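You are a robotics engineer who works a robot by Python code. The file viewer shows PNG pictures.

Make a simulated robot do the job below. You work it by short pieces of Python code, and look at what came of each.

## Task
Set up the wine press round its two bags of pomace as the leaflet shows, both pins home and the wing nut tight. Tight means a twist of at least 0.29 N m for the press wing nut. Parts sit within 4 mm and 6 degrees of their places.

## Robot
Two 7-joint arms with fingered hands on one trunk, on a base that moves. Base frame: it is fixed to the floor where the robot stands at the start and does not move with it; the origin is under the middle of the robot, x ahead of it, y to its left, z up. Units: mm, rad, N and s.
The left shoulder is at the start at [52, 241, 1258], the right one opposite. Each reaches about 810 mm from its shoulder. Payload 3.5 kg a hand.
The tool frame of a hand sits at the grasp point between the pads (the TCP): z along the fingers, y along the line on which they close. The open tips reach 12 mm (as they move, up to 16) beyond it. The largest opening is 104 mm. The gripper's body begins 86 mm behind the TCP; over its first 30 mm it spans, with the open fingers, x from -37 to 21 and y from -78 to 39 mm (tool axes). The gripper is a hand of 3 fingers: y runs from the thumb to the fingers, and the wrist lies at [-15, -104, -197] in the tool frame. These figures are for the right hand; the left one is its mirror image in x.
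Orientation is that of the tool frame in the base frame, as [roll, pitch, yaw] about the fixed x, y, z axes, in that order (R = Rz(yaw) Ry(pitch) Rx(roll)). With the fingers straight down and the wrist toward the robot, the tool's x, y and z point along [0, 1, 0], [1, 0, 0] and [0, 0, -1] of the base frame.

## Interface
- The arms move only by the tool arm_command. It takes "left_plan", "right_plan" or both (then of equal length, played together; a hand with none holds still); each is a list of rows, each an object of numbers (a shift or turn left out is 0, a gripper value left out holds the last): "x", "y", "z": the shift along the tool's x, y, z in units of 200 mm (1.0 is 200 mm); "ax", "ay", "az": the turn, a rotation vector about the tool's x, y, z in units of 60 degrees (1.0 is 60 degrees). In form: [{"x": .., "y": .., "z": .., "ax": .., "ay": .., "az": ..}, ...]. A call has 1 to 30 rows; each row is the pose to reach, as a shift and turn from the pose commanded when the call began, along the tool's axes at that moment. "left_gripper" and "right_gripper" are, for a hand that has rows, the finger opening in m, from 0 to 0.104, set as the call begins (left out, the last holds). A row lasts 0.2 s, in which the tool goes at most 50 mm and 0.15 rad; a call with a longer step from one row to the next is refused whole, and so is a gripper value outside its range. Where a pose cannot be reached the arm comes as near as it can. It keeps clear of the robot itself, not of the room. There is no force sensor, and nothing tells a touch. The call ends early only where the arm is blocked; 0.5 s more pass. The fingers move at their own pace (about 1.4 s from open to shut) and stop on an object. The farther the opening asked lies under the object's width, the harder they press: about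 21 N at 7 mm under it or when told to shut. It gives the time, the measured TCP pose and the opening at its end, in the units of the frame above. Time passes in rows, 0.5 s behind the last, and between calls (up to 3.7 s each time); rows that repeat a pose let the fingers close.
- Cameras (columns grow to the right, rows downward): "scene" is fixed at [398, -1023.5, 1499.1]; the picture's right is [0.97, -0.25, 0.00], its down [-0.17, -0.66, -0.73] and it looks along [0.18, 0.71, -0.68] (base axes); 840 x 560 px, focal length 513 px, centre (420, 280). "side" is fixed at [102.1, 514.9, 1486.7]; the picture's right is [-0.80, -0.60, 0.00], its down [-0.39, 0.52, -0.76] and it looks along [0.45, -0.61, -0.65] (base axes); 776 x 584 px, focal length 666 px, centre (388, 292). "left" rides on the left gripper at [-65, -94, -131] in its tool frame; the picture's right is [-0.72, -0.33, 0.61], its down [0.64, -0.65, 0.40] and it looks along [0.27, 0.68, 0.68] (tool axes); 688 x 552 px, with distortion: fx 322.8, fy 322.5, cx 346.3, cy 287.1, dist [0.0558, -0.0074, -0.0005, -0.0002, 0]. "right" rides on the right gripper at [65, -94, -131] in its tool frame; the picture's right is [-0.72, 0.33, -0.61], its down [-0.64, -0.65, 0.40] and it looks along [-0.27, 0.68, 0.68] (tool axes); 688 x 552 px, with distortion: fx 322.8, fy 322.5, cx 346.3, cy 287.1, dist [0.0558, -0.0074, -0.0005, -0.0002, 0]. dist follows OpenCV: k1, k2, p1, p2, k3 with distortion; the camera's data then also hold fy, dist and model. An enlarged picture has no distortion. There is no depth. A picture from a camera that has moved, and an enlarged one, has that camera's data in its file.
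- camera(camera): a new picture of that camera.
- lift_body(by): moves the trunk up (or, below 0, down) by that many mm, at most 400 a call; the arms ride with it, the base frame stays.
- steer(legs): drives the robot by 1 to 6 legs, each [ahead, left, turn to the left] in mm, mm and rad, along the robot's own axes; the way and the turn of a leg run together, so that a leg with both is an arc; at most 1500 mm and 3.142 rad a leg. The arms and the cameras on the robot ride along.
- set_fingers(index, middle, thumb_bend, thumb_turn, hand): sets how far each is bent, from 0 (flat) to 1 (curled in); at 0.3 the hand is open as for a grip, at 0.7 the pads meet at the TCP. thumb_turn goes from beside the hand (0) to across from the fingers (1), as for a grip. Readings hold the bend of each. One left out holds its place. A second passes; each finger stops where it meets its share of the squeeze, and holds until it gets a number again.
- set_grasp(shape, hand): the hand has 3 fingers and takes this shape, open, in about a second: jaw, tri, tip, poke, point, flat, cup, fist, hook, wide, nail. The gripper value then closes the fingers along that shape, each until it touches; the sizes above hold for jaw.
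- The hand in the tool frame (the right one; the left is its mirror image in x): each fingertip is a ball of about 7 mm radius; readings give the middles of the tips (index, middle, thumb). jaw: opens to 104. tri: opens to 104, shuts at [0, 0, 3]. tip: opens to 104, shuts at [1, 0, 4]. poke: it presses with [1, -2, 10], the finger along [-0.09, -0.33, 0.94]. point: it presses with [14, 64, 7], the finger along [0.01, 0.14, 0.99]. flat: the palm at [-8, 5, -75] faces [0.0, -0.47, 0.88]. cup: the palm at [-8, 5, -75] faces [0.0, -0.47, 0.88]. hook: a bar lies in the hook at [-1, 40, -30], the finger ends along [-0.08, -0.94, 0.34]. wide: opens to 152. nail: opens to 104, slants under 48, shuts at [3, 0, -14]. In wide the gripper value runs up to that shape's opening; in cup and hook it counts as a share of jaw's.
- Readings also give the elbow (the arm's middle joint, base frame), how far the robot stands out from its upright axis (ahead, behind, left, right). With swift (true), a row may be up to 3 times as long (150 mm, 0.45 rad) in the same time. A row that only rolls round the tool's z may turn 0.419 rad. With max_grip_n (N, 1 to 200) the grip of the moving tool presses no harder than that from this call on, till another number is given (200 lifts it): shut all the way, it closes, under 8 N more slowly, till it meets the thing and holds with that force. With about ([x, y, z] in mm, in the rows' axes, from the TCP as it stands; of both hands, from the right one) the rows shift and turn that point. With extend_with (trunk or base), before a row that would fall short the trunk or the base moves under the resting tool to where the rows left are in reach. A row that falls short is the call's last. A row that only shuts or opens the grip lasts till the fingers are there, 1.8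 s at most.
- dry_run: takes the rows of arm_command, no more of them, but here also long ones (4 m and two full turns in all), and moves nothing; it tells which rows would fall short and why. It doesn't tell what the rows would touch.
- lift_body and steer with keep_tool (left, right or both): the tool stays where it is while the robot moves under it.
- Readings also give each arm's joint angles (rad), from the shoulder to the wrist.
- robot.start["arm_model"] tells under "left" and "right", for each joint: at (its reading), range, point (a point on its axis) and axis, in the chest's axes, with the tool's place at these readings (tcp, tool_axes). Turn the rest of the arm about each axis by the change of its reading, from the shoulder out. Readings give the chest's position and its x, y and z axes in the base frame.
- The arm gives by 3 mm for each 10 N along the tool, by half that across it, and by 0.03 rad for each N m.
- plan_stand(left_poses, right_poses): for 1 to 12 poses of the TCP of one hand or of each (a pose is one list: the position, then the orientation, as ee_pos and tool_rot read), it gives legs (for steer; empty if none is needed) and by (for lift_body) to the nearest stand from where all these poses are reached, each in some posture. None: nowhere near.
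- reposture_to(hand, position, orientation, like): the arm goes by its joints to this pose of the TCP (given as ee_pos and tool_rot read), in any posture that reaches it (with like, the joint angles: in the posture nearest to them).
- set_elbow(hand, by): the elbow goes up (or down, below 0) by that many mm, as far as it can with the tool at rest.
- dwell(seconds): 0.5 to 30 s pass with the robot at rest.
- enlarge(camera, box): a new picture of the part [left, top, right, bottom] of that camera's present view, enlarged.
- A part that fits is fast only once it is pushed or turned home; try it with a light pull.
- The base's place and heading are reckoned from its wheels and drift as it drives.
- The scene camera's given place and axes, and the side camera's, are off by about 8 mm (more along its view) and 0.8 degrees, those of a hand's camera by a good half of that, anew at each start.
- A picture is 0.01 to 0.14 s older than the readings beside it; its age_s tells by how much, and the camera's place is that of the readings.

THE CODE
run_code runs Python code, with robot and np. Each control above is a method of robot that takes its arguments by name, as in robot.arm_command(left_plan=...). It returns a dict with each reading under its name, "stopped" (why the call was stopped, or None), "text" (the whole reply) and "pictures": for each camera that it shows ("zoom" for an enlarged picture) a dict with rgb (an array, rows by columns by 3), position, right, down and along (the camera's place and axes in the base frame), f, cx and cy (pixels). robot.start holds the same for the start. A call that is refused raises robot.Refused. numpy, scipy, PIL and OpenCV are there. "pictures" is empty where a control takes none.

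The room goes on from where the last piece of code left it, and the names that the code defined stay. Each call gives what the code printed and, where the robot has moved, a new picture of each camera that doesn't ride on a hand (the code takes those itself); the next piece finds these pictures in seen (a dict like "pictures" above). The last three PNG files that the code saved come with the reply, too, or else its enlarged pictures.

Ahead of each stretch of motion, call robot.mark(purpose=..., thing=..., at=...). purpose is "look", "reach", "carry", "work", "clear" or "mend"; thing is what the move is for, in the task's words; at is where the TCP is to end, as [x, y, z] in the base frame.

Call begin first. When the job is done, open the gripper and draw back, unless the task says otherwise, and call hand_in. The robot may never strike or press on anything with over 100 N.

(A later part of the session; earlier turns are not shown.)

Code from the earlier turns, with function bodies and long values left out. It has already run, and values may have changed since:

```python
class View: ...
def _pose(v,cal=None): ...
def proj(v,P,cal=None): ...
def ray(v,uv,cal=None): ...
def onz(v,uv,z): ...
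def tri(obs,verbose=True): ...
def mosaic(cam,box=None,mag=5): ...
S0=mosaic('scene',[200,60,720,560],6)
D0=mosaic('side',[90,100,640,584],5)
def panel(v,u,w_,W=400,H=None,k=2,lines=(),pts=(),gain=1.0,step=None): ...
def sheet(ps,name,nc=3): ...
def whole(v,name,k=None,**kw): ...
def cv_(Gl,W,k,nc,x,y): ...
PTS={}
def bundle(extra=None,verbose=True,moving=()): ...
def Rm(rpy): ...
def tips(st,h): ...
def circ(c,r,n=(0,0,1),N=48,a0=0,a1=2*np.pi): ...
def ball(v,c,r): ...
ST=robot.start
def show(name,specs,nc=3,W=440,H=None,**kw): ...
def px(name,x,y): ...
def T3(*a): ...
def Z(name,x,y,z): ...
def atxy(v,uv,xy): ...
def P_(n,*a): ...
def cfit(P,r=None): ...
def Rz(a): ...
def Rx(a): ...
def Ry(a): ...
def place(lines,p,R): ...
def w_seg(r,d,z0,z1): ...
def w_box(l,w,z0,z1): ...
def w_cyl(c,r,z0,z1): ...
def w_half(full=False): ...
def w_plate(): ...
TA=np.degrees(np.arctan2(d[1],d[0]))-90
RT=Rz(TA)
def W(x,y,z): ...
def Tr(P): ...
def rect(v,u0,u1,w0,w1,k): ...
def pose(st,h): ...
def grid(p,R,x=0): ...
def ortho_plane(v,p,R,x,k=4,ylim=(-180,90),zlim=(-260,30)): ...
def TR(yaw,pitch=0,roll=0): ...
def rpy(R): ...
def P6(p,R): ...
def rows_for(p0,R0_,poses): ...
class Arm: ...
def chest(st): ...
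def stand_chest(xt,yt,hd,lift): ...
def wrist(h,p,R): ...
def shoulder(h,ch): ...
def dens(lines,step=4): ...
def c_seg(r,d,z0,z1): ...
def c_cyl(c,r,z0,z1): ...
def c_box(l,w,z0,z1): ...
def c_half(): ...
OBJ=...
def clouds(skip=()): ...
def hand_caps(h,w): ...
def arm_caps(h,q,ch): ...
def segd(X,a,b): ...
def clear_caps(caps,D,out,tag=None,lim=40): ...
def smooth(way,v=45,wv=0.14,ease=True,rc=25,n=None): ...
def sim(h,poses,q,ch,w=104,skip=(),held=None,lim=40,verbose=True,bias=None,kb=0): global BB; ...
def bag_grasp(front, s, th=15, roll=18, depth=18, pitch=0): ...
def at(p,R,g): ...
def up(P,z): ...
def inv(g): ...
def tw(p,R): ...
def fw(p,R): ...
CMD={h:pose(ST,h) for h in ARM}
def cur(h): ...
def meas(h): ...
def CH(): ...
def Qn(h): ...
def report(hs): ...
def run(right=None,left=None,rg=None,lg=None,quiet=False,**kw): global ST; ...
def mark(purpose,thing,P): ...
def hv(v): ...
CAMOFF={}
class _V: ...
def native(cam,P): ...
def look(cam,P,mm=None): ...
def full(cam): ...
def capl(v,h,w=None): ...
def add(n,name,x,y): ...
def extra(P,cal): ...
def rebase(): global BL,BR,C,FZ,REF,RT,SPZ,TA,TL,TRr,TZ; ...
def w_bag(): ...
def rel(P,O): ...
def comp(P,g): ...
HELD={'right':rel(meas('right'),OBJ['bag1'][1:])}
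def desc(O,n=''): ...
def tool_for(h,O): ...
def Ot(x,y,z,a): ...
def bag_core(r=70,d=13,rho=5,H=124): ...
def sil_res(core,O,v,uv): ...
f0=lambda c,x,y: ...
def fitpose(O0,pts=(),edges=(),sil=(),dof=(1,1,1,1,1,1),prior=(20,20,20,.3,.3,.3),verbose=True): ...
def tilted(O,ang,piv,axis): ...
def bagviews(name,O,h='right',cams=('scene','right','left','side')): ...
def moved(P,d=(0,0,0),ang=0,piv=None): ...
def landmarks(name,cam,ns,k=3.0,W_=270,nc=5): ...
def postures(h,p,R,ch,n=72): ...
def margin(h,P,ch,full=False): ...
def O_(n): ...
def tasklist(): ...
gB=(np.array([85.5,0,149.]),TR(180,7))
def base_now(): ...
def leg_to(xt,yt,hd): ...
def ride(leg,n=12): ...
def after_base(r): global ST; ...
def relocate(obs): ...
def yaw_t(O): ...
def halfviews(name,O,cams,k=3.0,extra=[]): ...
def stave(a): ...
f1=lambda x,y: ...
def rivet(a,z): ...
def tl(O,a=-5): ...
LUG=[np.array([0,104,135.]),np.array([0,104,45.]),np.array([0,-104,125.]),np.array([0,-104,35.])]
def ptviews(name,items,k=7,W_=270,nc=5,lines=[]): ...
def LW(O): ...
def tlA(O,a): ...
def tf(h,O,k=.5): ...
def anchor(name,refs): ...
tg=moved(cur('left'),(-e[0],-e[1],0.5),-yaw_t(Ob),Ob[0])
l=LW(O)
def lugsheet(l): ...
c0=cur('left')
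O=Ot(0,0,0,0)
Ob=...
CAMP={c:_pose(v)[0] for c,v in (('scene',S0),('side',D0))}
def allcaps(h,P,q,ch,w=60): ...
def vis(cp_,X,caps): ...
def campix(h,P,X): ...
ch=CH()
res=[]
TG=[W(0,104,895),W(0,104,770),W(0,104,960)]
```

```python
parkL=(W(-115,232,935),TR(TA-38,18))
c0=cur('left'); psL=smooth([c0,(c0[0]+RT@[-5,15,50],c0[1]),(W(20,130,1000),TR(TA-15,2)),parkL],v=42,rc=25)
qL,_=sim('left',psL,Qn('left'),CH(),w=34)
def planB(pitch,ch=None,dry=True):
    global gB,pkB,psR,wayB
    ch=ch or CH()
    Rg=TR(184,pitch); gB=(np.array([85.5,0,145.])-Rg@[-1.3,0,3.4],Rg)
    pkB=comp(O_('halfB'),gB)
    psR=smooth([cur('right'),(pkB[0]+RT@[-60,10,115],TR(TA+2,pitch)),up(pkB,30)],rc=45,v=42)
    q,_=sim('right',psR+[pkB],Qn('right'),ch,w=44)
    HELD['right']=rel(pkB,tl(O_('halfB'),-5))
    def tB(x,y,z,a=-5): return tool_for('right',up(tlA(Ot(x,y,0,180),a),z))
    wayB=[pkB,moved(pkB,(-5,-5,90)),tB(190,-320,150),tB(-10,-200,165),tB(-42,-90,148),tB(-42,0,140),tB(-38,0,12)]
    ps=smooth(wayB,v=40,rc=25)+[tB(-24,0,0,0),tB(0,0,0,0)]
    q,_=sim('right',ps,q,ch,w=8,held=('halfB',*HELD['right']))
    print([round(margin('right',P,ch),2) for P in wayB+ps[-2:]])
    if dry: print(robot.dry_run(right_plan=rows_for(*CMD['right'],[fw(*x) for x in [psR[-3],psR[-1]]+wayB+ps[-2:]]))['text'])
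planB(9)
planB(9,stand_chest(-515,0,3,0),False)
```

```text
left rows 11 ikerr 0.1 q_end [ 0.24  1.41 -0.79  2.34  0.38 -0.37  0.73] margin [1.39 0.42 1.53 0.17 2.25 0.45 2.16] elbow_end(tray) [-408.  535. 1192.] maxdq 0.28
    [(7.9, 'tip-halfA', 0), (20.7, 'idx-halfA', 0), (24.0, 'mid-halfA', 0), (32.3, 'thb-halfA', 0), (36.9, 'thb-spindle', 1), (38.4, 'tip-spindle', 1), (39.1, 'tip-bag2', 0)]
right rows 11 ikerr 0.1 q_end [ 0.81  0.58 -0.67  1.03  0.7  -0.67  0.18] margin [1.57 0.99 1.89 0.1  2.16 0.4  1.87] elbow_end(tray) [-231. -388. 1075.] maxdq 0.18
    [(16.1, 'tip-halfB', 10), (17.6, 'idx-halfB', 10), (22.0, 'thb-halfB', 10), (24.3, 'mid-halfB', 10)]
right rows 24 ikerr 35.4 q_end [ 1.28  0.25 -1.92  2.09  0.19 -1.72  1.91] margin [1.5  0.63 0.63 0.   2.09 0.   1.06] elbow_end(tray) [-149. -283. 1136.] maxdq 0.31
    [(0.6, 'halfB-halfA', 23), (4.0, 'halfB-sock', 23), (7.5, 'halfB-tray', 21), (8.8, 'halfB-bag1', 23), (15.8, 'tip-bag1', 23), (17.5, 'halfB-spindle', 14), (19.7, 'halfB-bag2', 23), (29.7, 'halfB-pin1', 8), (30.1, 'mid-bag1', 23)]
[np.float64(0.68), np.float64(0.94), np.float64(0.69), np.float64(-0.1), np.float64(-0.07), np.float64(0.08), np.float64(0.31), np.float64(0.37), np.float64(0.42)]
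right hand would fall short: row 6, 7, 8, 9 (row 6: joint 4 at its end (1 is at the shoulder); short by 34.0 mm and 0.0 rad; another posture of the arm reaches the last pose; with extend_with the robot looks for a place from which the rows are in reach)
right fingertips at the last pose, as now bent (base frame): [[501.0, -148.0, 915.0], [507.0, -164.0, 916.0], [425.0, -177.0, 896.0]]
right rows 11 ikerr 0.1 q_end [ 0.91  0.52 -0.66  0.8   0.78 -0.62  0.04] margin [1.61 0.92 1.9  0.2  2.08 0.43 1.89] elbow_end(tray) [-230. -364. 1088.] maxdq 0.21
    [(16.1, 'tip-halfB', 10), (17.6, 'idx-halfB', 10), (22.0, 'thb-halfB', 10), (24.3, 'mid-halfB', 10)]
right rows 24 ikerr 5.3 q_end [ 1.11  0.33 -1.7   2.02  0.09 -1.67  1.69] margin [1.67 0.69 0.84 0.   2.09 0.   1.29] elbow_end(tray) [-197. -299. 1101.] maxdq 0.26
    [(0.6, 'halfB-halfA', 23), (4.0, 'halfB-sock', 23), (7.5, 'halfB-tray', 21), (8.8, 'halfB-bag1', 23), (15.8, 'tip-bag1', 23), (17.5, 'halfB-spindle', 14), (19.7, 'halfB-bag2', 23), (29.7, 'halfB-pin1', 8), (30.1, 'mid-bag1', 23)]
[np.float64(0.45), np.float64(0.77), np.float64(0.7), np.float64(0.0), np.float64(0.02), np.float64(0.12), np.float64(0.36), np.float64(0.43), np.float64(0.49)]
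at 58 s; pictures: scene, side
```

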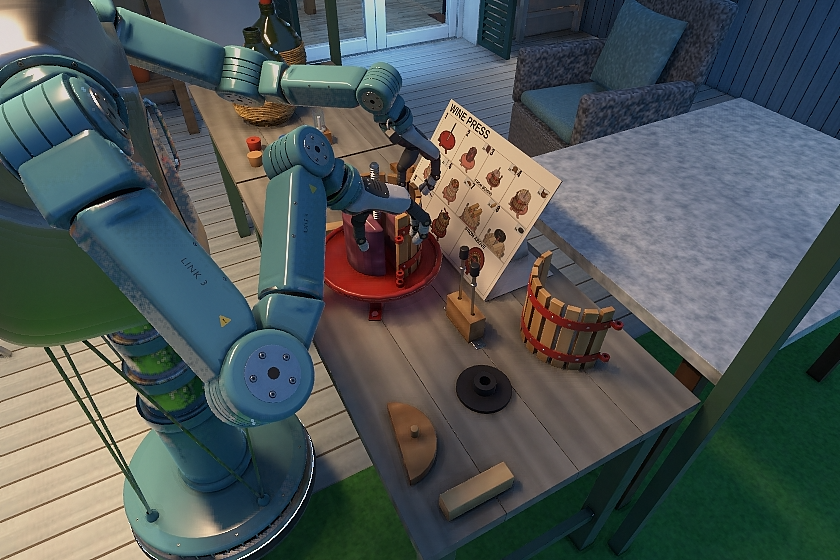

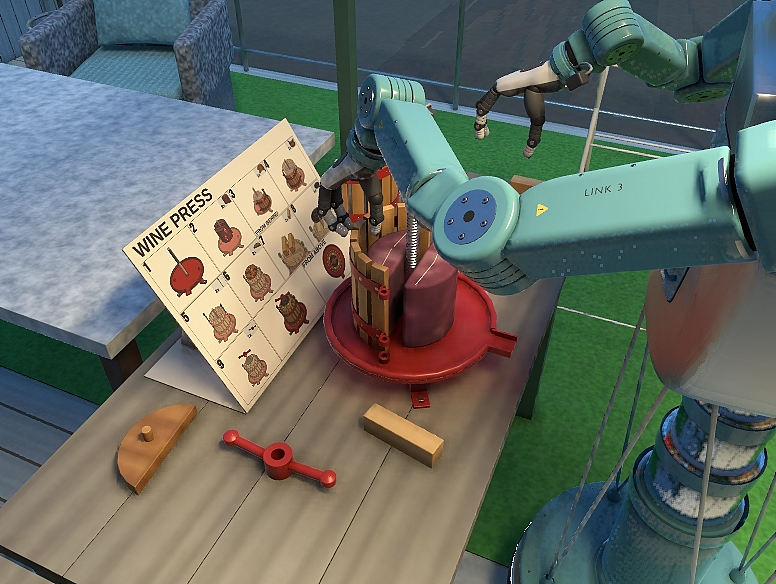

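```python
def planB(pitch,ch=None,yaw=25,lift=0):
    global gB,pkB,psR,wayB
    ch=up(CH(),lift)
    Rg=TR(184,pitch); gB=(np.array([85.5,0,145.])-Rg@[-1.3,0,3.4],Rg)
    pkB=comp(O_('halfB'),gB)
    psR=smooth([up(cur('right'),lift),(pkB[0]+RT@[-40,10,115],TR(TA+2,pitch)),up(pkB,30)],rc=45,v=42)
    q,_=sim('right',psR+[pkB],Qn('right'),ch,w=44)
    HELD['right']=rel(pkB,tl(O_('halfB'),-5))
    def tB(x,y,z,yw=0,a=-5): return tool_for('right',up(tlA(Ot(x,y,0,180+yw),a),z))
    wayB=[pkB,moved(pkB,(-5,-5,90)),tB(200,-320,152),tB(20,-215,180,yaw),tB(-35,-90,178,yaw*.6),tB(-42,0,150),tB(-38,0,12)]
    ps=smooth(wayB,v=40,rc=25)+[tB(-24,0,0,0,0),tB(0,0,0,0,0)]
    q,_=sim('right',ps,q,ch,w=8,held=('halfB',*HELD['right']))
    print([round(float(margin('right',P,ch)),2) for P in wayB+ps[-2:]])
    return ps
for lift,yaw in((0,30),(0,45),(60,0),(80,0),(60,20)):
    print('---',lift,yaw); ps=planB(9,yaw=yaw,lift=lift)
    if lift==0: print(robot.dry_run(right_plan=rows_for(*CMD['right'],[fw(*x) for x in [psR[-3],psR[-1]]+wayB+ps[-2:]]))['text'])
```

```text
--- 0 30
right rows 11 ikerr 0.1 q_end [ 0.81  0.58 -0.67  1.03  0.7  -0.67  0.18] margin [1.57 0.99 1.89 0.1  2.16 0.4  1.87] elbow_end(tray) [-231. -388. 1075.] maxdq 0.17
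    [(16.1, 'tip-halfB', 10), (17.6, 'idx-halfB', 10), (22.0, 'thb-halfB', 10), (24.3, 'mid-halfB', 10)]
right rows 25 ikerr 25.5 q_end [ 1.25  0.26 -1.89  2.09  0.17 -1.73  1.88] margin [1.51 0.63 0.65 0.   1.63 0.   1.09] elbow_end(tray) [-152. -285. 1130.] maxdq 0.45
    [(0.6, 'halfB-halfA', 24), (4.0, 'halfB-sock', 24), (7.5, 'halfB-tray', 22), (8.8, 'halfB-bag1', 24), (15.8, 'tip-bag1', 24), (19.7, 'halfB-bag2', 24), (30.1, 'mid-bag1', 24), (30.6, 'idx-bag1', 24), (35.0, 'mid-spindle', 24)]
[0.68, 0.94, 0.7, 0.23, -0.09, 0.08, 0.31, 0.37, 0.42]
right hand would fall short: row 7, 8, 9 (row 7: joint 4 at its end (1 is at the shoulder); short by 68.0 mm and 0.087 rad; another posture of the arm reaches the last pose; with extend_with the robot looks for a place from which the rows are in reach)
right fingertips at the last pose, as now bent (base frame): [[501.0, -148.0, 915.0], [507.0, -164.0, 916.0], [425.0, -177.0, 896.0]]
--- 0 45
right rows 11 ikerr 0.1 q_end [ 0.81  0.58 -0.67  1.03  0.7  -0.67  0.18] margin [1.57 0.99 1.89 0.1  2.16 0.4  1.87] elbow_end(tray) [-231. -388. 1075.] maxdq 0.17
    [(16.1, 'tip-halfB', 10), (17.6, 'idx-halfB', 10), (22.0, 'thb-halfB', 10), (24.3, 'mid-halfB', 10)]
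right rows 26 ikerr 18.6 q_end [ 1.25  0.25 -1.89  2.09  0.17 -1.73  1.88] margin [1.55 0.63 0.65 0.   1.34 0.   1.09] elbow_end(tray) [-152. -285. 1130.] maxdq 0.46
    [(0.6, 'halfB-halfA', 25), (4.0, 'halfB-sock', 25), (7.5, 'halfB-tray', 23), (8.8, 'halfB-bag1', 25), (15.8, 'tip-bag1', 25), (19.7, 'halfB-bag2', 25), (30.1, 'mid-bag1', 25), (30.6, 'idx-bag1', 25), (35.0, 'mid-spindle', 25)]
[0.68, 0.94, 0.7, 0.43, -0.06, 0.08, 0.31, 0.37, 0.42]
right hand would fall short: row 7, 8, 9 (row 7: joint 4 at its end (1 is at the shoulder); short by 30.0 mm and 0.052 rad; another posture of the arm reaches the last pose; with extend_with the robot looks for a place from which the rows are in reach)
right fingertips at the last pose, as now bent (base frame): [[501.0, -148.0, 915.0], [507.0, -164.0, 916.0], [425.0, -177.0, 896.0]]
--- 60 0
right rows 11 ikerr 0.1 q_end [ 0.84  0.49 -0.76  0.74  0.83 -0.46  0.04] margin [1.56 0.89 1.81 0.11 2.04 0.42 1.86] elbow_end(tray) [-217. -360. 1130.] maxdq 0.22
    [(16.1, 'tip-halfB', 10), (17.6, 'idx-halfB', 10), (22.0, 'thb-halfB', 10), (24.3, 'mid-halfB', 10)]
right rows 24 ikerr 14.5 q_end [ 1.02  0.28 -1.84  1.94 -0.04 -1.62  1.79] margin [1.75 0.66 0.7  0.   2.1  0.   1.19] elbow_end(tray) [-187. -293. 1134.] maxdq 0.33
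    [(0.6, 'halfB-halfA', 23), (4.0, 'halfB-sock', 23), (7.5, 'halfB-tray', 21), (8.8, 'halfB-bag1', 23), (12.0, 'halfB-spindle', 13), (15.8, 'tip-bag1', 23), (19.7, 'halfB-bag2', 23), (30.1, 'mid-bag1', 23), (30.6, 'idx-bag1', 23)]
[0.39, 0.8, 0.83, 0.02, -0.03, 0.16, 0.47, 0.51, 0.58]
--- 80 0
right rows 11 ikerr 0.1 q_end [ 0.87  0.43 -0.8   0.58  0.97 -0.37 -0.11] margin [1.55 0.83 1.77 0.11 1.9  0.42 1.86] elbow_end(tray) [-207. -344. 1151.] maxdq 0.24
    [(16.1, 'tip-halfB', 10), (17.6, 'idx-halfB', 10), (22.0, 'thb-halfB', 10), (24.3, 'mid-halfB', 10)]
right rows 24 ikerr 8.8 q_end [ 0.87  0.3  -1.72  1.88 -0.16 -1.56  1.68] margin [1.79 0.67 0.81 0.   2.03 0.   1.31] elbow_end(tray) [-217. -298. 1123.] maxdq 0.28
    [(0.6, 'halfB-halfA', 23), (4.0, 'halfB-sock', 23), (7.5, 'halfB-tray', 21), (8.8, 'halfB-bag1', 23), (12.0, 'halfB-spindle', 13), (15.8, 'tip-bag1', 23), (19.7, 'halfB-bag2', 23), (30.1, 'mid-bag1', 23), (30.6, 'idx-bag1', 23)]
[0.23, 0.74, 0.88, 0.04, -0.01, 0.19, 0.52, 0.52, 0.62]
--- 60 20
right rows 11 ikerr 0.1 q_end [ 0.84  0.49 -0.76  0.74  0.83 -0.46  0.04] margin [1.56 0.89 1.81 0.11 2.04 0.42 1.86] elbow_end(tray) [-217. -360. 1130.] maxdq 0.22
    [(16.1, 'tip-halfB', 10), (17.6, 'idx-halfB', 10), (22.0, 'thb-halfB', 10), (24.3, 'mid-halfB', 10)]
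right rows 24 ikerr 21.6 q_end [ 0.28  0.19 -1.07  1.94 -0.5  -1.4   1.04] margin [1.39 0.42 1.46 0.   1.99 0.   1.95] elbow_end(tray) [-352. -272. 1024.] maxdq 0.42
    [(0.6, 'halfB-halfA', 23), (4.0, 'halfB-sock', 23), (7.5, 'halfB-tray', 21), (8.8, 'halfB-bag1', 23), (15.8, 'tip-bag1', 23), (19.7, 'halfB-bag2', 23), (29.9, 'halfB-spindle', 13), (30.1, 'mid-bag1', 23), (30.6, 'idx-bag1', 23)]
[0.39, 0.8, 0.83, 0.13, -0.08, 0.16, 0.47, 0.51, 0.58]
at 58 s; pictures: scene, side
```

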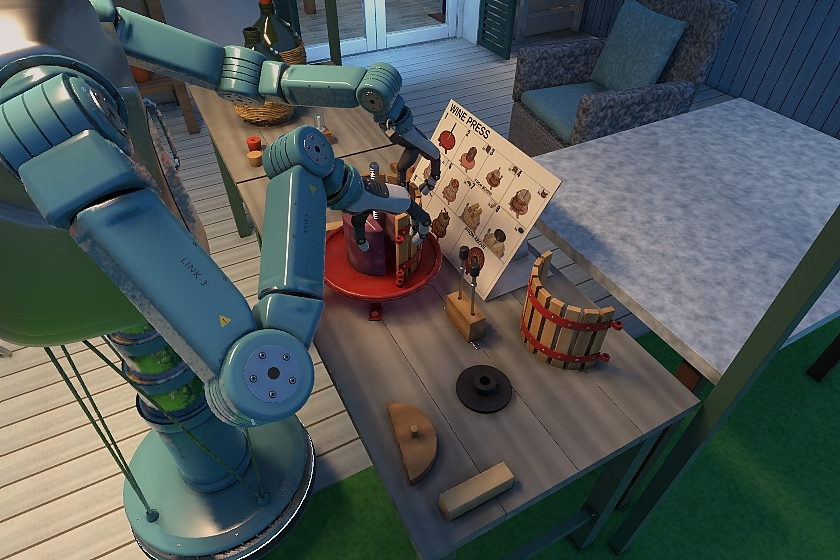

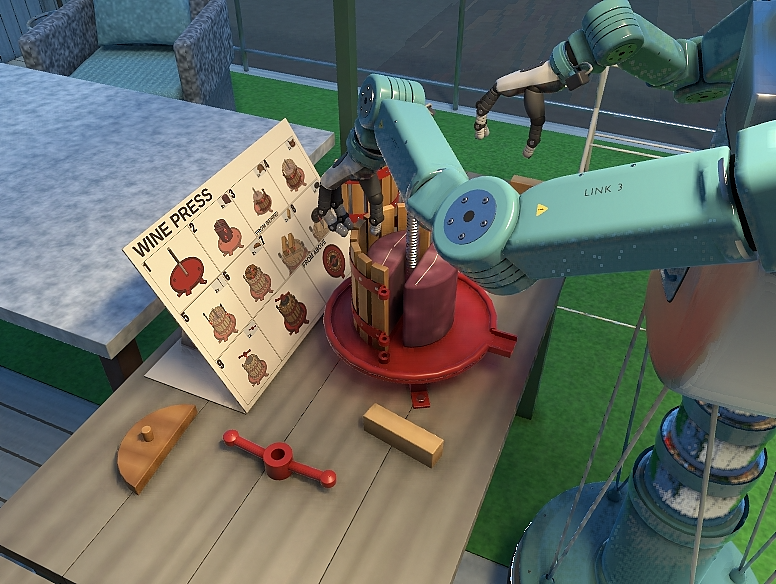

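```python
def planB(pitch,ch=None,c0=None,lift=0):
    global gB,pkB,psR,wayB,tB
    ch=ch or CH(); c0=c0 or cur('right')
    Rg=TR(184,pitch); gB=(np.array([85.5,0,145.])-Rg@[-1.3,0,3.4],Rg)
    pkB=comp(O_('halfB'),gB)
    psR=smooth([c0,(pkB[0]+RT@[-50,10,115],TR(TA+2,pitch)),up(pkB,30)],rc=45,v=42)
    q,_=sim('right',psR+[pkB],Qn('right'),ch,w=44)
    HELD['right']=rel(pkB,tl(O_('halfB'),-5))
    def tB(x,y,z,yw=0,a=-5): return tool_for('right',up(tlA(Ot(x,y,0,180+yw),a),z))
    wayB=[pkB,moved(pkB,(-5,-5,90)),tB(200,-320,152),tB(10,-225,158),tB(-44,-120,146),tB(-42,0,140),tB(-38,0,12)]
    ps=smooth(wayB,v=40,rc=25)+[tB(-24,0,0,0,0),tB(0,0,0,0,0)]
    q,_=sim('right',ps,q,ch,w=8,held=('halfB',*HELD['right']))
    print([round(float(margin('right',P,ch)),2) for P in wayB+ps[-2:]])
    return ps
TK=[t for t in tasklist() if t[0] in('B','pin','pinR','pinL','pinLl','plR+','plR-','plf+','plf-','bkR','disc')]
for st in [(-535,0,1),(-545,-20,3),(-545,-50,0),(-555,-40,5)]:
    f=ride(leg_to(*st))[-1]; ch=f(CH()); print('---',st); ps=planB(9,ch,f(cur('right')))
    print({n:round(float(margin(h,P,ch)),2) for n,h,P in TK},round(margin('left',parkL,ch),2))
    b0=base_now(); b1=f(b0); back=lambda P:comp(b0,rel(b1,P))
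    print(robot.dry_run(right_plan=rows_for(*CMD['right'],[fw(*back(x)) for x in [psR[-3],psR[-1]]+wayB+ps[-2:]]))['text'][:150])
```

```text
--- (-535, 0, 1)
right rows 12 ikerr 0.1 q_end [ 1.14  0.29 -0.61  0.25  1.02 -0.49 -0.43] margin [1.58 0.7  1.89 0.11 1.84 0.39 1.86] elbow_end(tray) [-211. -305. 1132.] maxdq 0.34
    [(16.1, 'tip-halfB', 11), (17.6, 'idx-halfB', 11), (22.0, 'thb-halfB', 11), (24.3, 'mid-halfB', 11)]
right rows 24 ikerr 0.1 q_end [ 0.94  0.32 -1.48  1.95 -0.01 -1.59  1.45] margin [1.85 0.65 1.06 0.06 1.97 0.   1.53] elbow_end(tray) [-254. -302. 1064.] maxdq 0.22
    [(0.6, 'halfB-halfA', 23), (4.0, 'halfB-sock', 23), (7.5, 'halfB-tray', 21), (8.8, 'halfB-bag1', 23), (15.8, 'tip-bag1', 23), (19.7, 'halfB-bag2', 23), (23.0, 'halfB-spindle', 14), (28.1, 'halfB-pin1', 8), (30.1, 'mid-bag1', 23)]
[-9.0, 0.52, 0.7, 0.19, 0.05, 0.2, 0.41, 0.49, 0.51]
{'B': -9.0, 'pin': 0.93, 'pinR': 0.34, 'pinL': 0.38, 'pinLl': 0.34, 'plR+': 0.51, 'plR-': 0.44, 'plf+': 0.68, 'plf-': 0.07, 'bkR': 0.61, 'disc': 0.47} 0.33
every row is in reach
right fingertips at the last pose, as now bent (base frame): [[554.0, -137.0, 915.0], [560.0, -153.0, 916.0], [479.0, -166.0, 89
--- (-545, -20, 3)
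right rows 12 ikerr 0.1 q_end [ 1.1   0.33 -0.64  0.37  0.92 -0.51 -0.25] margin [1.58 0.74 1.9  0.1  1.94 0.39 1.86] elbow_end(tray) [-218. -325. 1122.] maxdq 0.26
    [(16.1, 'tip-halfB', 11), (17.6, 'idx-halfB', 11), (22.0, 'thb-halfB', 11), (24.3, 'mid-halfB', 11)]
right rows 24 ikerr 0.1 q_end [ 0.96  0.29 -1.48  1.9   0.01 -1.6   1.47] margin [1.82 0.62 1.06 0.09 2.03 0.   1.51] elbow_end(tray) [-248. -303. 1068.] maxdq 0.21
    [(0.6, 'halfB-halfA', 23), (4.0, 'halfB-sock', 23), (7.5, 'halfB-tray', 21), (8.8, 'halfB-bag1', 23), (15.8, 'tip-bag1', 23), (19.7, 'halfB-bag2', 23), (23.0, 'halfB-spindle', 14), (28.1, 'halfB-pin1', 8), (30.1, 'mid-bag1', 23)]
[0.01, 0.55, 0.69, 0.19, 0.08, 0.2, 0.41, 0.49, 0.5]
{'B': 0.01, 'pin': 0.92, 'pinR': 0.33, 'pinL': 0.35, 'pinLl': 0.36, 'plR+': 0.59, 'plR-': 0.42, 'plf+': 0.66, 'plf-': 0.08, 'bkR': 0.69, 'disc': 0.51} 0.42
right hand would fall short: row 8 (row 8: the arm would meet the other arm; short by 17.0 mm and 0.0 rad; another posture of the arm reaches the last
--- (-545, -50, 0)
right rows 12 ikerr 5.2 q_end [ 1.17  0.2  -0.74  0.24  0.94 -0.46 -0.23] margin [1.59 0.6  1.83 0.11 1.93 0.38 1.87] elbow_end(tray) [-219. -329. 1134.] maxdq 0.27
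    [(16.1, 'tip-halfB', 11), (17.6, 'idx-halfB', 11), (22.0, 'thb-halfB', 11), (24.3, 'mid-halfB', 11)]
right rows 24 ikerr 0.1 q_end [ 0.92  0.13 -1.44  1.77 -0.03 -1.58  1.39] margin [1.79 0.45 1.1  0.19 2.02 0.01 1.59] elbow_end(tray) [-266. -301. 1056.] maxdq 0.26
    [(0.6, 'halfB-halfA', 23), (4.0, 'halfB-sock', 23), (7.5, 'halfB-tray', 21), (8.8, 'halfB-bag1', 23), (15.8, 'tip-bag1', 23), (19.7, 'halfB-bag2', 23), (23.0, 'halfB-spindle', 14), (28.1, 'halfB-pin1', 8), (30.1, 'mid-bag1', 23)]
[-9.0, 0.48, 0.68, 0.25, 0.19, 0.19, 0.44, 0.44, 0.48]
{'B': -9.0, 'pin': 0.83, 'pinR': 0.31, 'pinL': 0.21, 'pinLl': 0.38, 'plR+': 0.65, 'plR-': 0.39, 'plf+': 0.55, 'plf-': -9.0, 'bkR': 0.78, 'disc': 0.48} 0.43
right hand would fall short: row 3, 8, 9, 10, 11 (row 3: the arm is stretched; short by 7.0 mm and 0.0 rad; another posture of the arm reaches the las
--- (-555, -40, 5)
right rows 12 ikerr 0.1 q_end [ 1.08  0.35 -0.65  0.41  0.86 -0.52 -0.15] margin [1.58 0.75 1.9  0.1  2.01 0.39 1.86] elbow_end(tray) [-221. -338. 1118.] maxdq 0.24
    [(16.1, 'tip-halfB', 11), (17.6, 'idx-halfB', 11), (22.0, 'thb-halfB', 11), (24.3, 'mid-halfB', 11)]
right rows 24 ikerr 0.1 q_end [ 0.96  0.26 -1.46  1.84  0.   -1.6   1.47] margin [1.83 0.59 1.08 0.12 2.08 0.   1.51] elbow_end(tray) [-249. -303. 1066.] maxdq 0.20
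    [(0.6, 'halfB-halfA', 23), (4.0, 'halfB-sock', 23), (7.5, 'halfB-tray', 21), (8.8, 'halfB-bag1', 23), (15.8, 'tip-bag1', 23), (19.7, 'halfB-bag2', 23), (23.0, 'halfB-spindle', 14), (28.1, 'halfB-pin1', 8), (30.1, 'mid-bag1', 23)]
[0.06, 0.56, 0.69, 0.2, 0.12, 0.19, 0.41, 0.46, 0.49]
{'B': 0.06, 'pin': 0.92, 'pinR': 0.32, 'pinL': 0.32, 'pinLl': 0.41, 'plR+': 0.65, 'plR-': 0.4, 'plf+': 0.65, 'plf-': 0.03, 'bkR': 0.76, 'disc': 0.53} 0.51
right hand would fall short: row 8, 9 (row 8: the arm would meet the other arm; short by 34.0 mm and 0.0 rad; another posture of the arm reaches the l
at 58 s; pictures: scene, side
```

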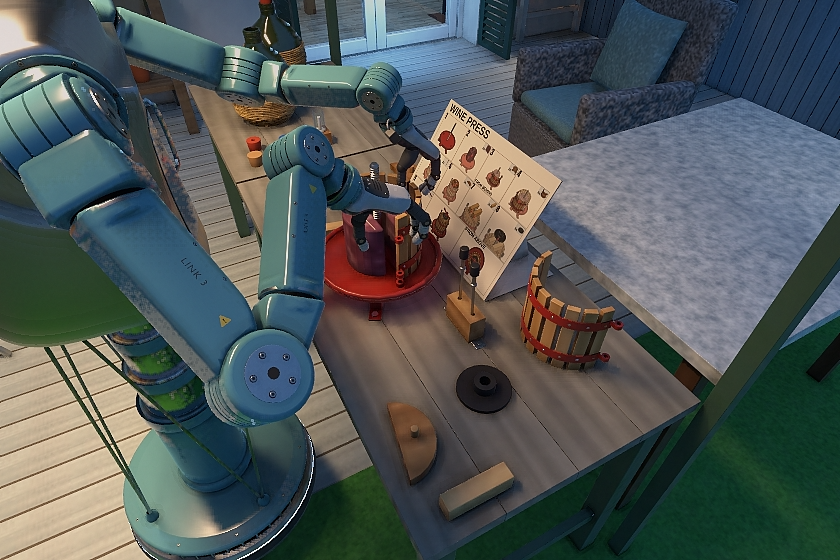

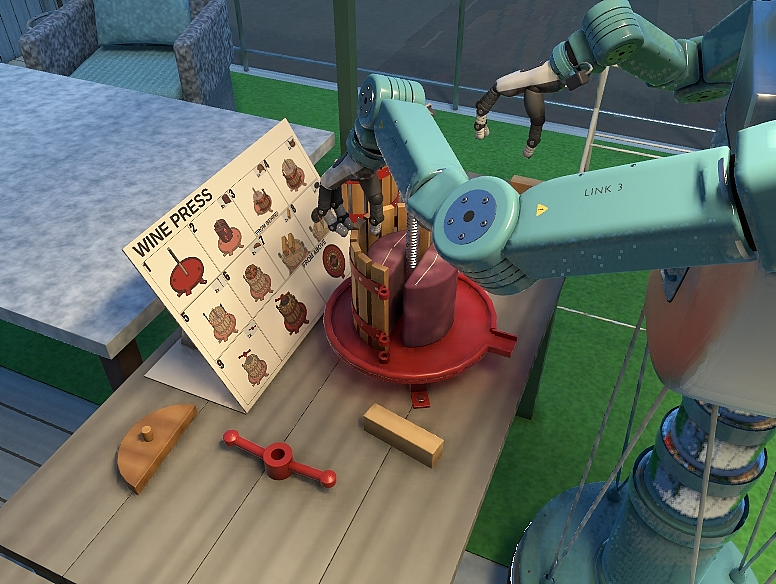

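```python
parkL=(W(-58,232,940),TR(TA-36,18))
c0=cur('left'); psL=smooth([c0,(c0[0]+RT@[-3,8,48],c0[1]),(W(40,130,1000),TR(TA-12,0)),parkL],v=42,rc=20)
qL,_=sim('left',psL,Qn('left'),CH(),w=34)
ps=planB(9)
mark('reach','front half of the basket',pkB)
run(left=psL,right=psR,rg=44)
c=O_('halfB')[0]+O_('halfB')[1]@[70,0,160]; hl=place(w_half(),*O_('halfB'))
V=look('right',c,200); Dv=look('side',c,200)
show('a',[(V,c,3.5,{'lines':hl}),(Dv,c,3.5,{'lines':hl+capl(Dv,'right')[:30]})],W=690,H=700,gain=1.3)
```

```text
left rows 10 ikerr 0.1 q_end [ 0.44  1.26 -0.83  2.19  0.69 -0.47  0.45] margin [1.59 0.42 1.53 0.31 2.17 0.45 2.16] elbow_end(tray) [-381.  522. 1158.] maxdq 0.29
    [(8.7, 'tip-halfA', 0), (21.9, 'idx-halfA', 0), (25.0, 'mid-halfA', 0), (33.1, 'thb-halfA', 0), (37.7, 'thb-spindle', 1), (39.2, 'tip-spindle', 1)]
right rows 11 ikerr 0.1 q_end [ 0.81  0.58 -0.67  1.03  0.7  -0.67  0.18] margin [1.57 0.99 1.89 0.1  2.16 0.4  1.87] elbow_end(tray) [-231. -388. 1075.] maxdq 0.18
    [(16.1, 'tip-halfB', 10), (17.6, 'idx-halfB', 10), (22.0, 'thb-halfB', 10), (24.3, 'mid-halfB', 10)]
right rows 24 ikerr 41.1 q_end [ 1.27  0.25 -1.92  2.09  0.19 -1.72  1.91] margin [1.5  0.63 0.63 0.   2.09 0.   1.06] elbow_end(tray) [-149. -283. 1136.] maxdq 0.34
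    [(0.6, 'halfB-halfA', 23), (4.0, 'halfB-sock', 23), (7.5, 'halfB-tray', 21), (8.8, 'halfB-bag1', 23), (15.8, 'tip-bag1', 23), (19.7, 'halfB-bag2', 23), (23.0, 'halfB-spindle', 14), (28.1, 'halfB-pin1', 8), (30.1, 'mid-bag1', 23)]
[0.68, 0.94, 0.7, -0.03, -0.13, 0.08, 0.31, 0.37, 0.42]
t=60.3 right at [ 793.03 -438.55  880.2 ] tray [ 174.72 -335.59  880.2 ] err [-0.74 -0.98  1.58] rot [ 0.04 -0.14 -0.25] w 43.8 bend [0.53, 0.54, 0.53, 1.0]
   tips [[5.8, 29.2, 3.6], [-11.3, 29.7, 4.0], [-0.2, -29.7, 2.4]] q [ 0.81  0.62 -0.63  1.14  0.68 -0.76  0.22] elbow(tray) [-232. -398. 1081.]
t=60.3 left at [438.8   63.45 940.4 ] tray [-58.61 232.78 940.4 ] err [-0.77  0.62  0.4 ] rot [ 0.33 -0.11 -0.06] w 31.8 bend [0.57, 0.57, 0.58, 1.0]
   tips [[-6.2, 24.2, 4.2], [11.4, 24.5, 3.5], [-0.5, -24.9, 2.6]] q [ 0.47  1.26 -0.86  2.19  0.67 -0.46  0.47] elbow(tray) [-381.  524. 1161.]
chest moved [-0.3  0.9  2. ]
at 60 s; pictures: scene, side, a.png
```

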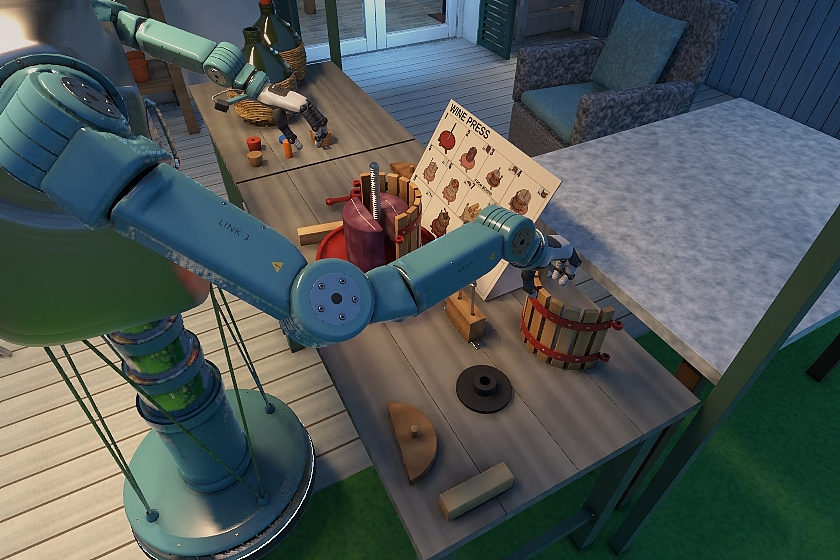

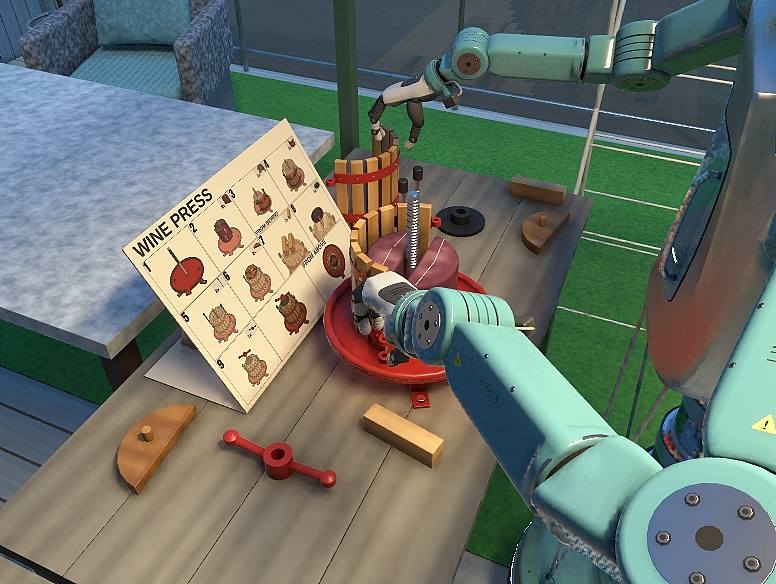

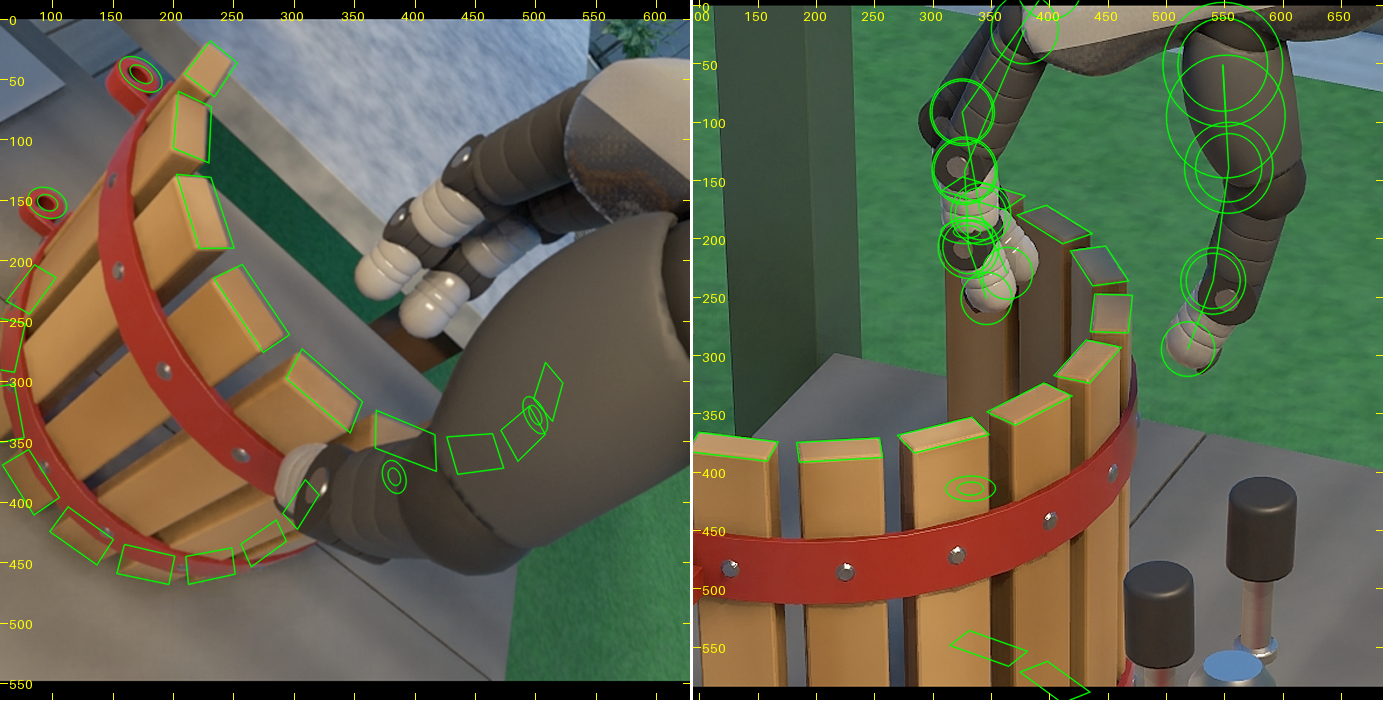

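```python
pkB=(pkB[0]+[0.4,0.5,-0.8],pkB[1])
run(right=smooth([cur('right'),pkB],v=18),quiet=True)
run(right=[pkB]*3,rg=0)
g0=rel(meas('right'),O_('halfB')); HELD['right']=rel(meas('right'),tl(O_('halfB'),-5))
mark('carry','front half of the basket',tool_for('right',Ot(0,0,0,180)))
ps=smooth([pkB,up(pkB,15),moved(pkB,(-8,0,120)),tB(225,-315,156)],v=32,rc=25)
ps=[up(pkB,4)]+ps
sim('right',ps,Qn('right'),CH(),w=8,held=('halfB',*HELD['right']))
run(right=ps)
O=comp(meas('right'),HELD['right']); l=LW(O)
ptviews('a',[('scene',l[0]),('scene',l[1]),('side',l[2]),('side',l[3]),('right',l[2]),('right',l[3])],nc=3,W_=400,k=6)
```

```text
t=64.3 right at [ 794.64 -436.96  846.7 ] tray [ 176.64 -334.39  846.7 ] err [ 0.46  0.12 -1.12] rot [ 0.06 -0.19 -0.25] w 4.7 bend [0.7, 0.66, 0.67, 1.0]
   tips [[6.3, 5.5, 3.3], [-10.9, 11.8, 3.8], [-1.4, -10.1, 2.4]] q [ 0.8   0.57 -0.65  1.02  0.68 -0.67  0.17] elbow(tray) [-231. -385. 1072.]
right rows 10 ikerr 0.0 q_end [ 1.01  0.75 -0.57  1.56  0.75 -1.27  0.37] margin [1.95 0.98 1.92 0.96 2.11 0.73 2.63] elbow_end(tray) [-221. -430. 1138.] maxdq 0.10
    [(39.3, 'halfB-leaflet', 5)]
t=66.8 right at [ 765.48 -421.98 1068.  ] tray [ 151.55 -313.29 1068.  ] err [-1.32 -0.26 -1.56] rot [0.01 0.18 0.01] w 5.2 bend [0.68, 0.69, 0.67, 1.0]
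   tips [[1.8, 8.8, 4.2], [-12.4, 9.2, 3.4], [2.5, -8.8, 2.4]] q [ 1.01  0.75 -0.58  1.56  0.75 -1.28  0.38] elbow(tray) [-222. -430. 1135.]
chest moved [ 1.2 -1.  -2. ]
at 67 s; pictures: scene, side, a.png
```

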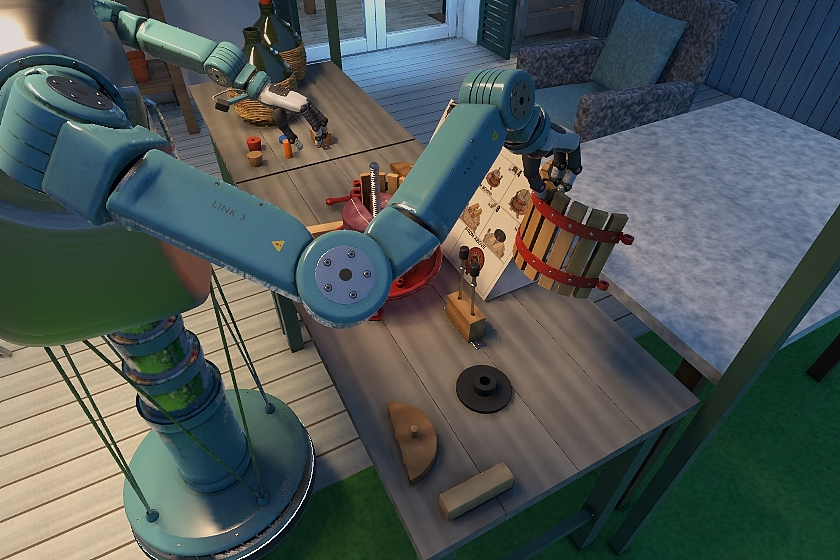

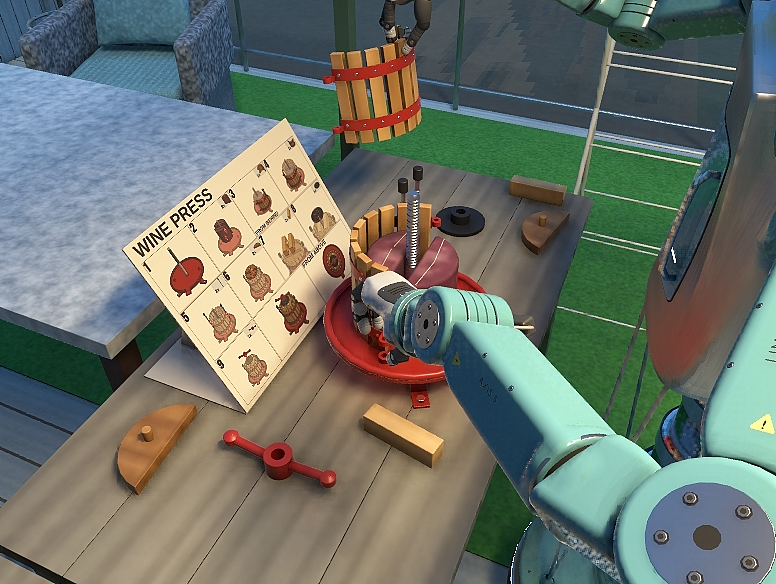

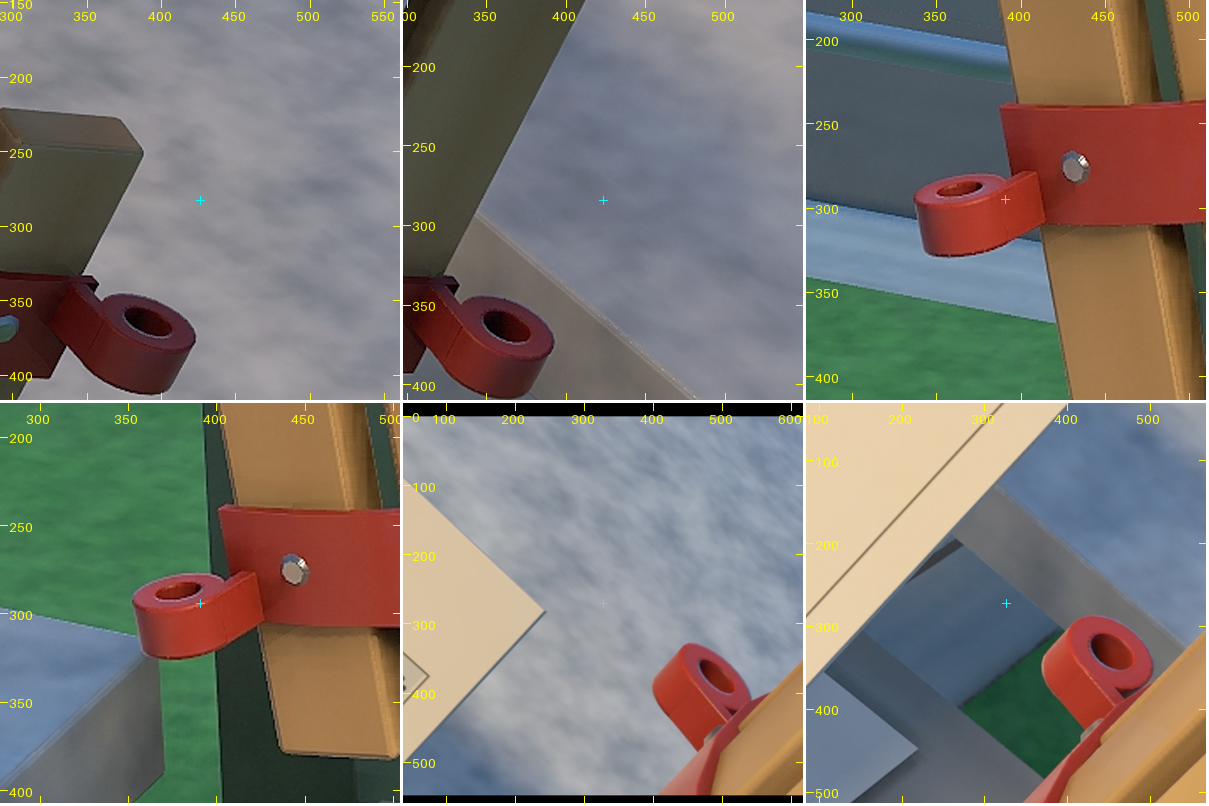

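```python
Ob=fitpose(O,pts=[(LUG[0],*px('a',149,322)),(LUG[1],*px('a',507,326)),(LUG[2],*px('a',959,188)),(LUG[3],*px('a',178,591)),(LUG[2],*px('a',716,676)),(LUG[3],*px('a',1112,652))])
print('tips in half frame',[(Ob[1].T@(tw(t,np.eye(3))[0]-Ob[0])).round(1) for t in tips(ST,'right')])
c=meas('right')[0]; hl=place(w_half(),*Ob)
show('b',[(look('scene',c),c,6.5),(look('side',c),c,6.5),(look('right',c),c,8)],nc=3,W=460,H=600,gain=1.5)
```

```text
fit res [-0.1 -0.1  0.1  0.3 -0.1  0.1  0.1 -0.3 -0.  -0.2 -0.1  0.1] sd [0.18 0.16 0.18] [0.1  0.2  0.11]
 tray pos [ 211.61 -327.68  907.9 ] above floor 147.4 yaw 168.00 up axis (deg, tray x,y) [ 9.42 -1.71]
tips in half frame [array([ 78.8,  -5.1, 146.3]), array([ 74.8,   8.5, 147.7]), array([ 95.5,  -1. , 142.4])]
at 67 s; pictures: b.png
```

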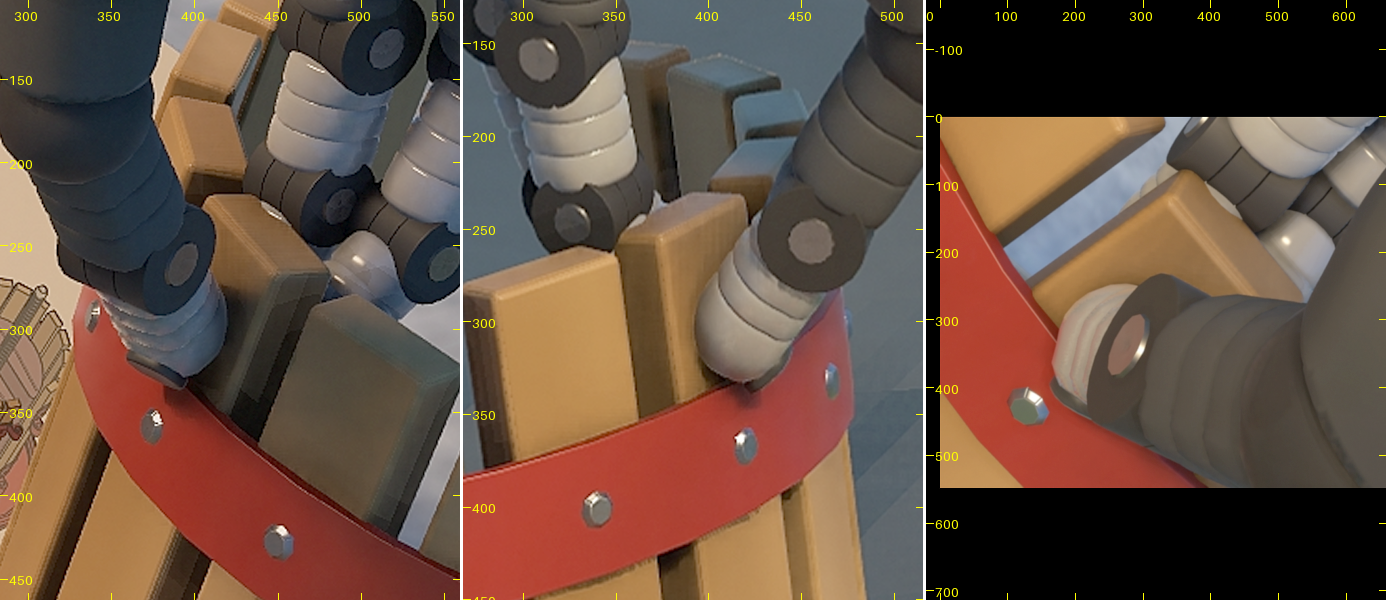

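```python
HELD['right']=rel(meas('right'),Ob)
leg=[-62.,-12.,0.]; fs=ride(leg,4)
sim('right',[f(meas('right')) for f in fs],None,None,w=8,held=('halfB',*HELD['right']))
sim('left',[f(meas('left')) for f in fs],None,None,w=32,lim=80)
r=robot.steer(legs=[leg]); after_base(r)
LM=['sockL','sockR','sptop','lfBL','lfBR','lfTL','lfTR','holdc','dischole','nut','tabR','tabN','bolt','blkR1','blkR2','knobR']
vsR=landmarks('a','right',LM,k=1.8); vsL=landmarks('b','left',LM,k=1.8)
O=comp(meas('right'),HELD['right']); l=LW(O)
ptviews('c',[('scene',l[0]),('scene',l[1]),('side',l[2]),('side',l[3]),('right',l[2]),('right',l[3])],nc=3,W_=400,k=6)
```

```text
right rows 4
    [(34.7, 'halfB-pin2', 3)]
left rows 4
    []
None 68.3 [25.3, -282.4, 0.248] base(tray) [-538.74  -13.59    0.  ] chest [53.3, -276.1, 1259.8] [0.9657, 0.2439, -0.0894]
t=68.3 left at [381.93  36.69 940.5 ] tray [-120.01  219.38  940.5 ] err [0. 0. 0.] rot [0. 0. 0.] w 31.8 bend [0.57, 0.57, 0.58, 1.0]
   tips [[-6.2, 24.2, 4.2], [11.4, 24.5, 3.5], [-0.5, -24.9, 2.6]] q [ 0.47  1.26 -0.86  2.19  0.68 -0.47  0.47] elbow(tray) [-441.  509. 1161.]
t=68.3 right at [ 707.71 -448.24 1069.2 ] tray [  89.38 -326.   1069.2 ] err [0. 0. 0.] rot [0. 0. 0.] w 2.4 bend [0.7, 0.65, 0.68, 1.0]
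   tips [[4.0, 6.3, 4.5], [-14.7, 12.1, 5.0], [-6.2, -8.5, 1.2]] q [ 1.01  0.75 -0.58  1.56  0.75 -1.28  0.38] elbow(tray) [-286. -444. 1136.]
a ['lfBR', 'lfTR', 'holdc', 'tabR', 'bolt']
b ['sockL', 'sockR', 'sptop', 'lfBL', 'lfBR', 'lfTL', 'lfTR', 'holdc', 'dischole', 'nut', 'tabR', 'bolt', 'blkR2']
at 68 s; pictures: scene, side, a.png, b.png, c.png
```

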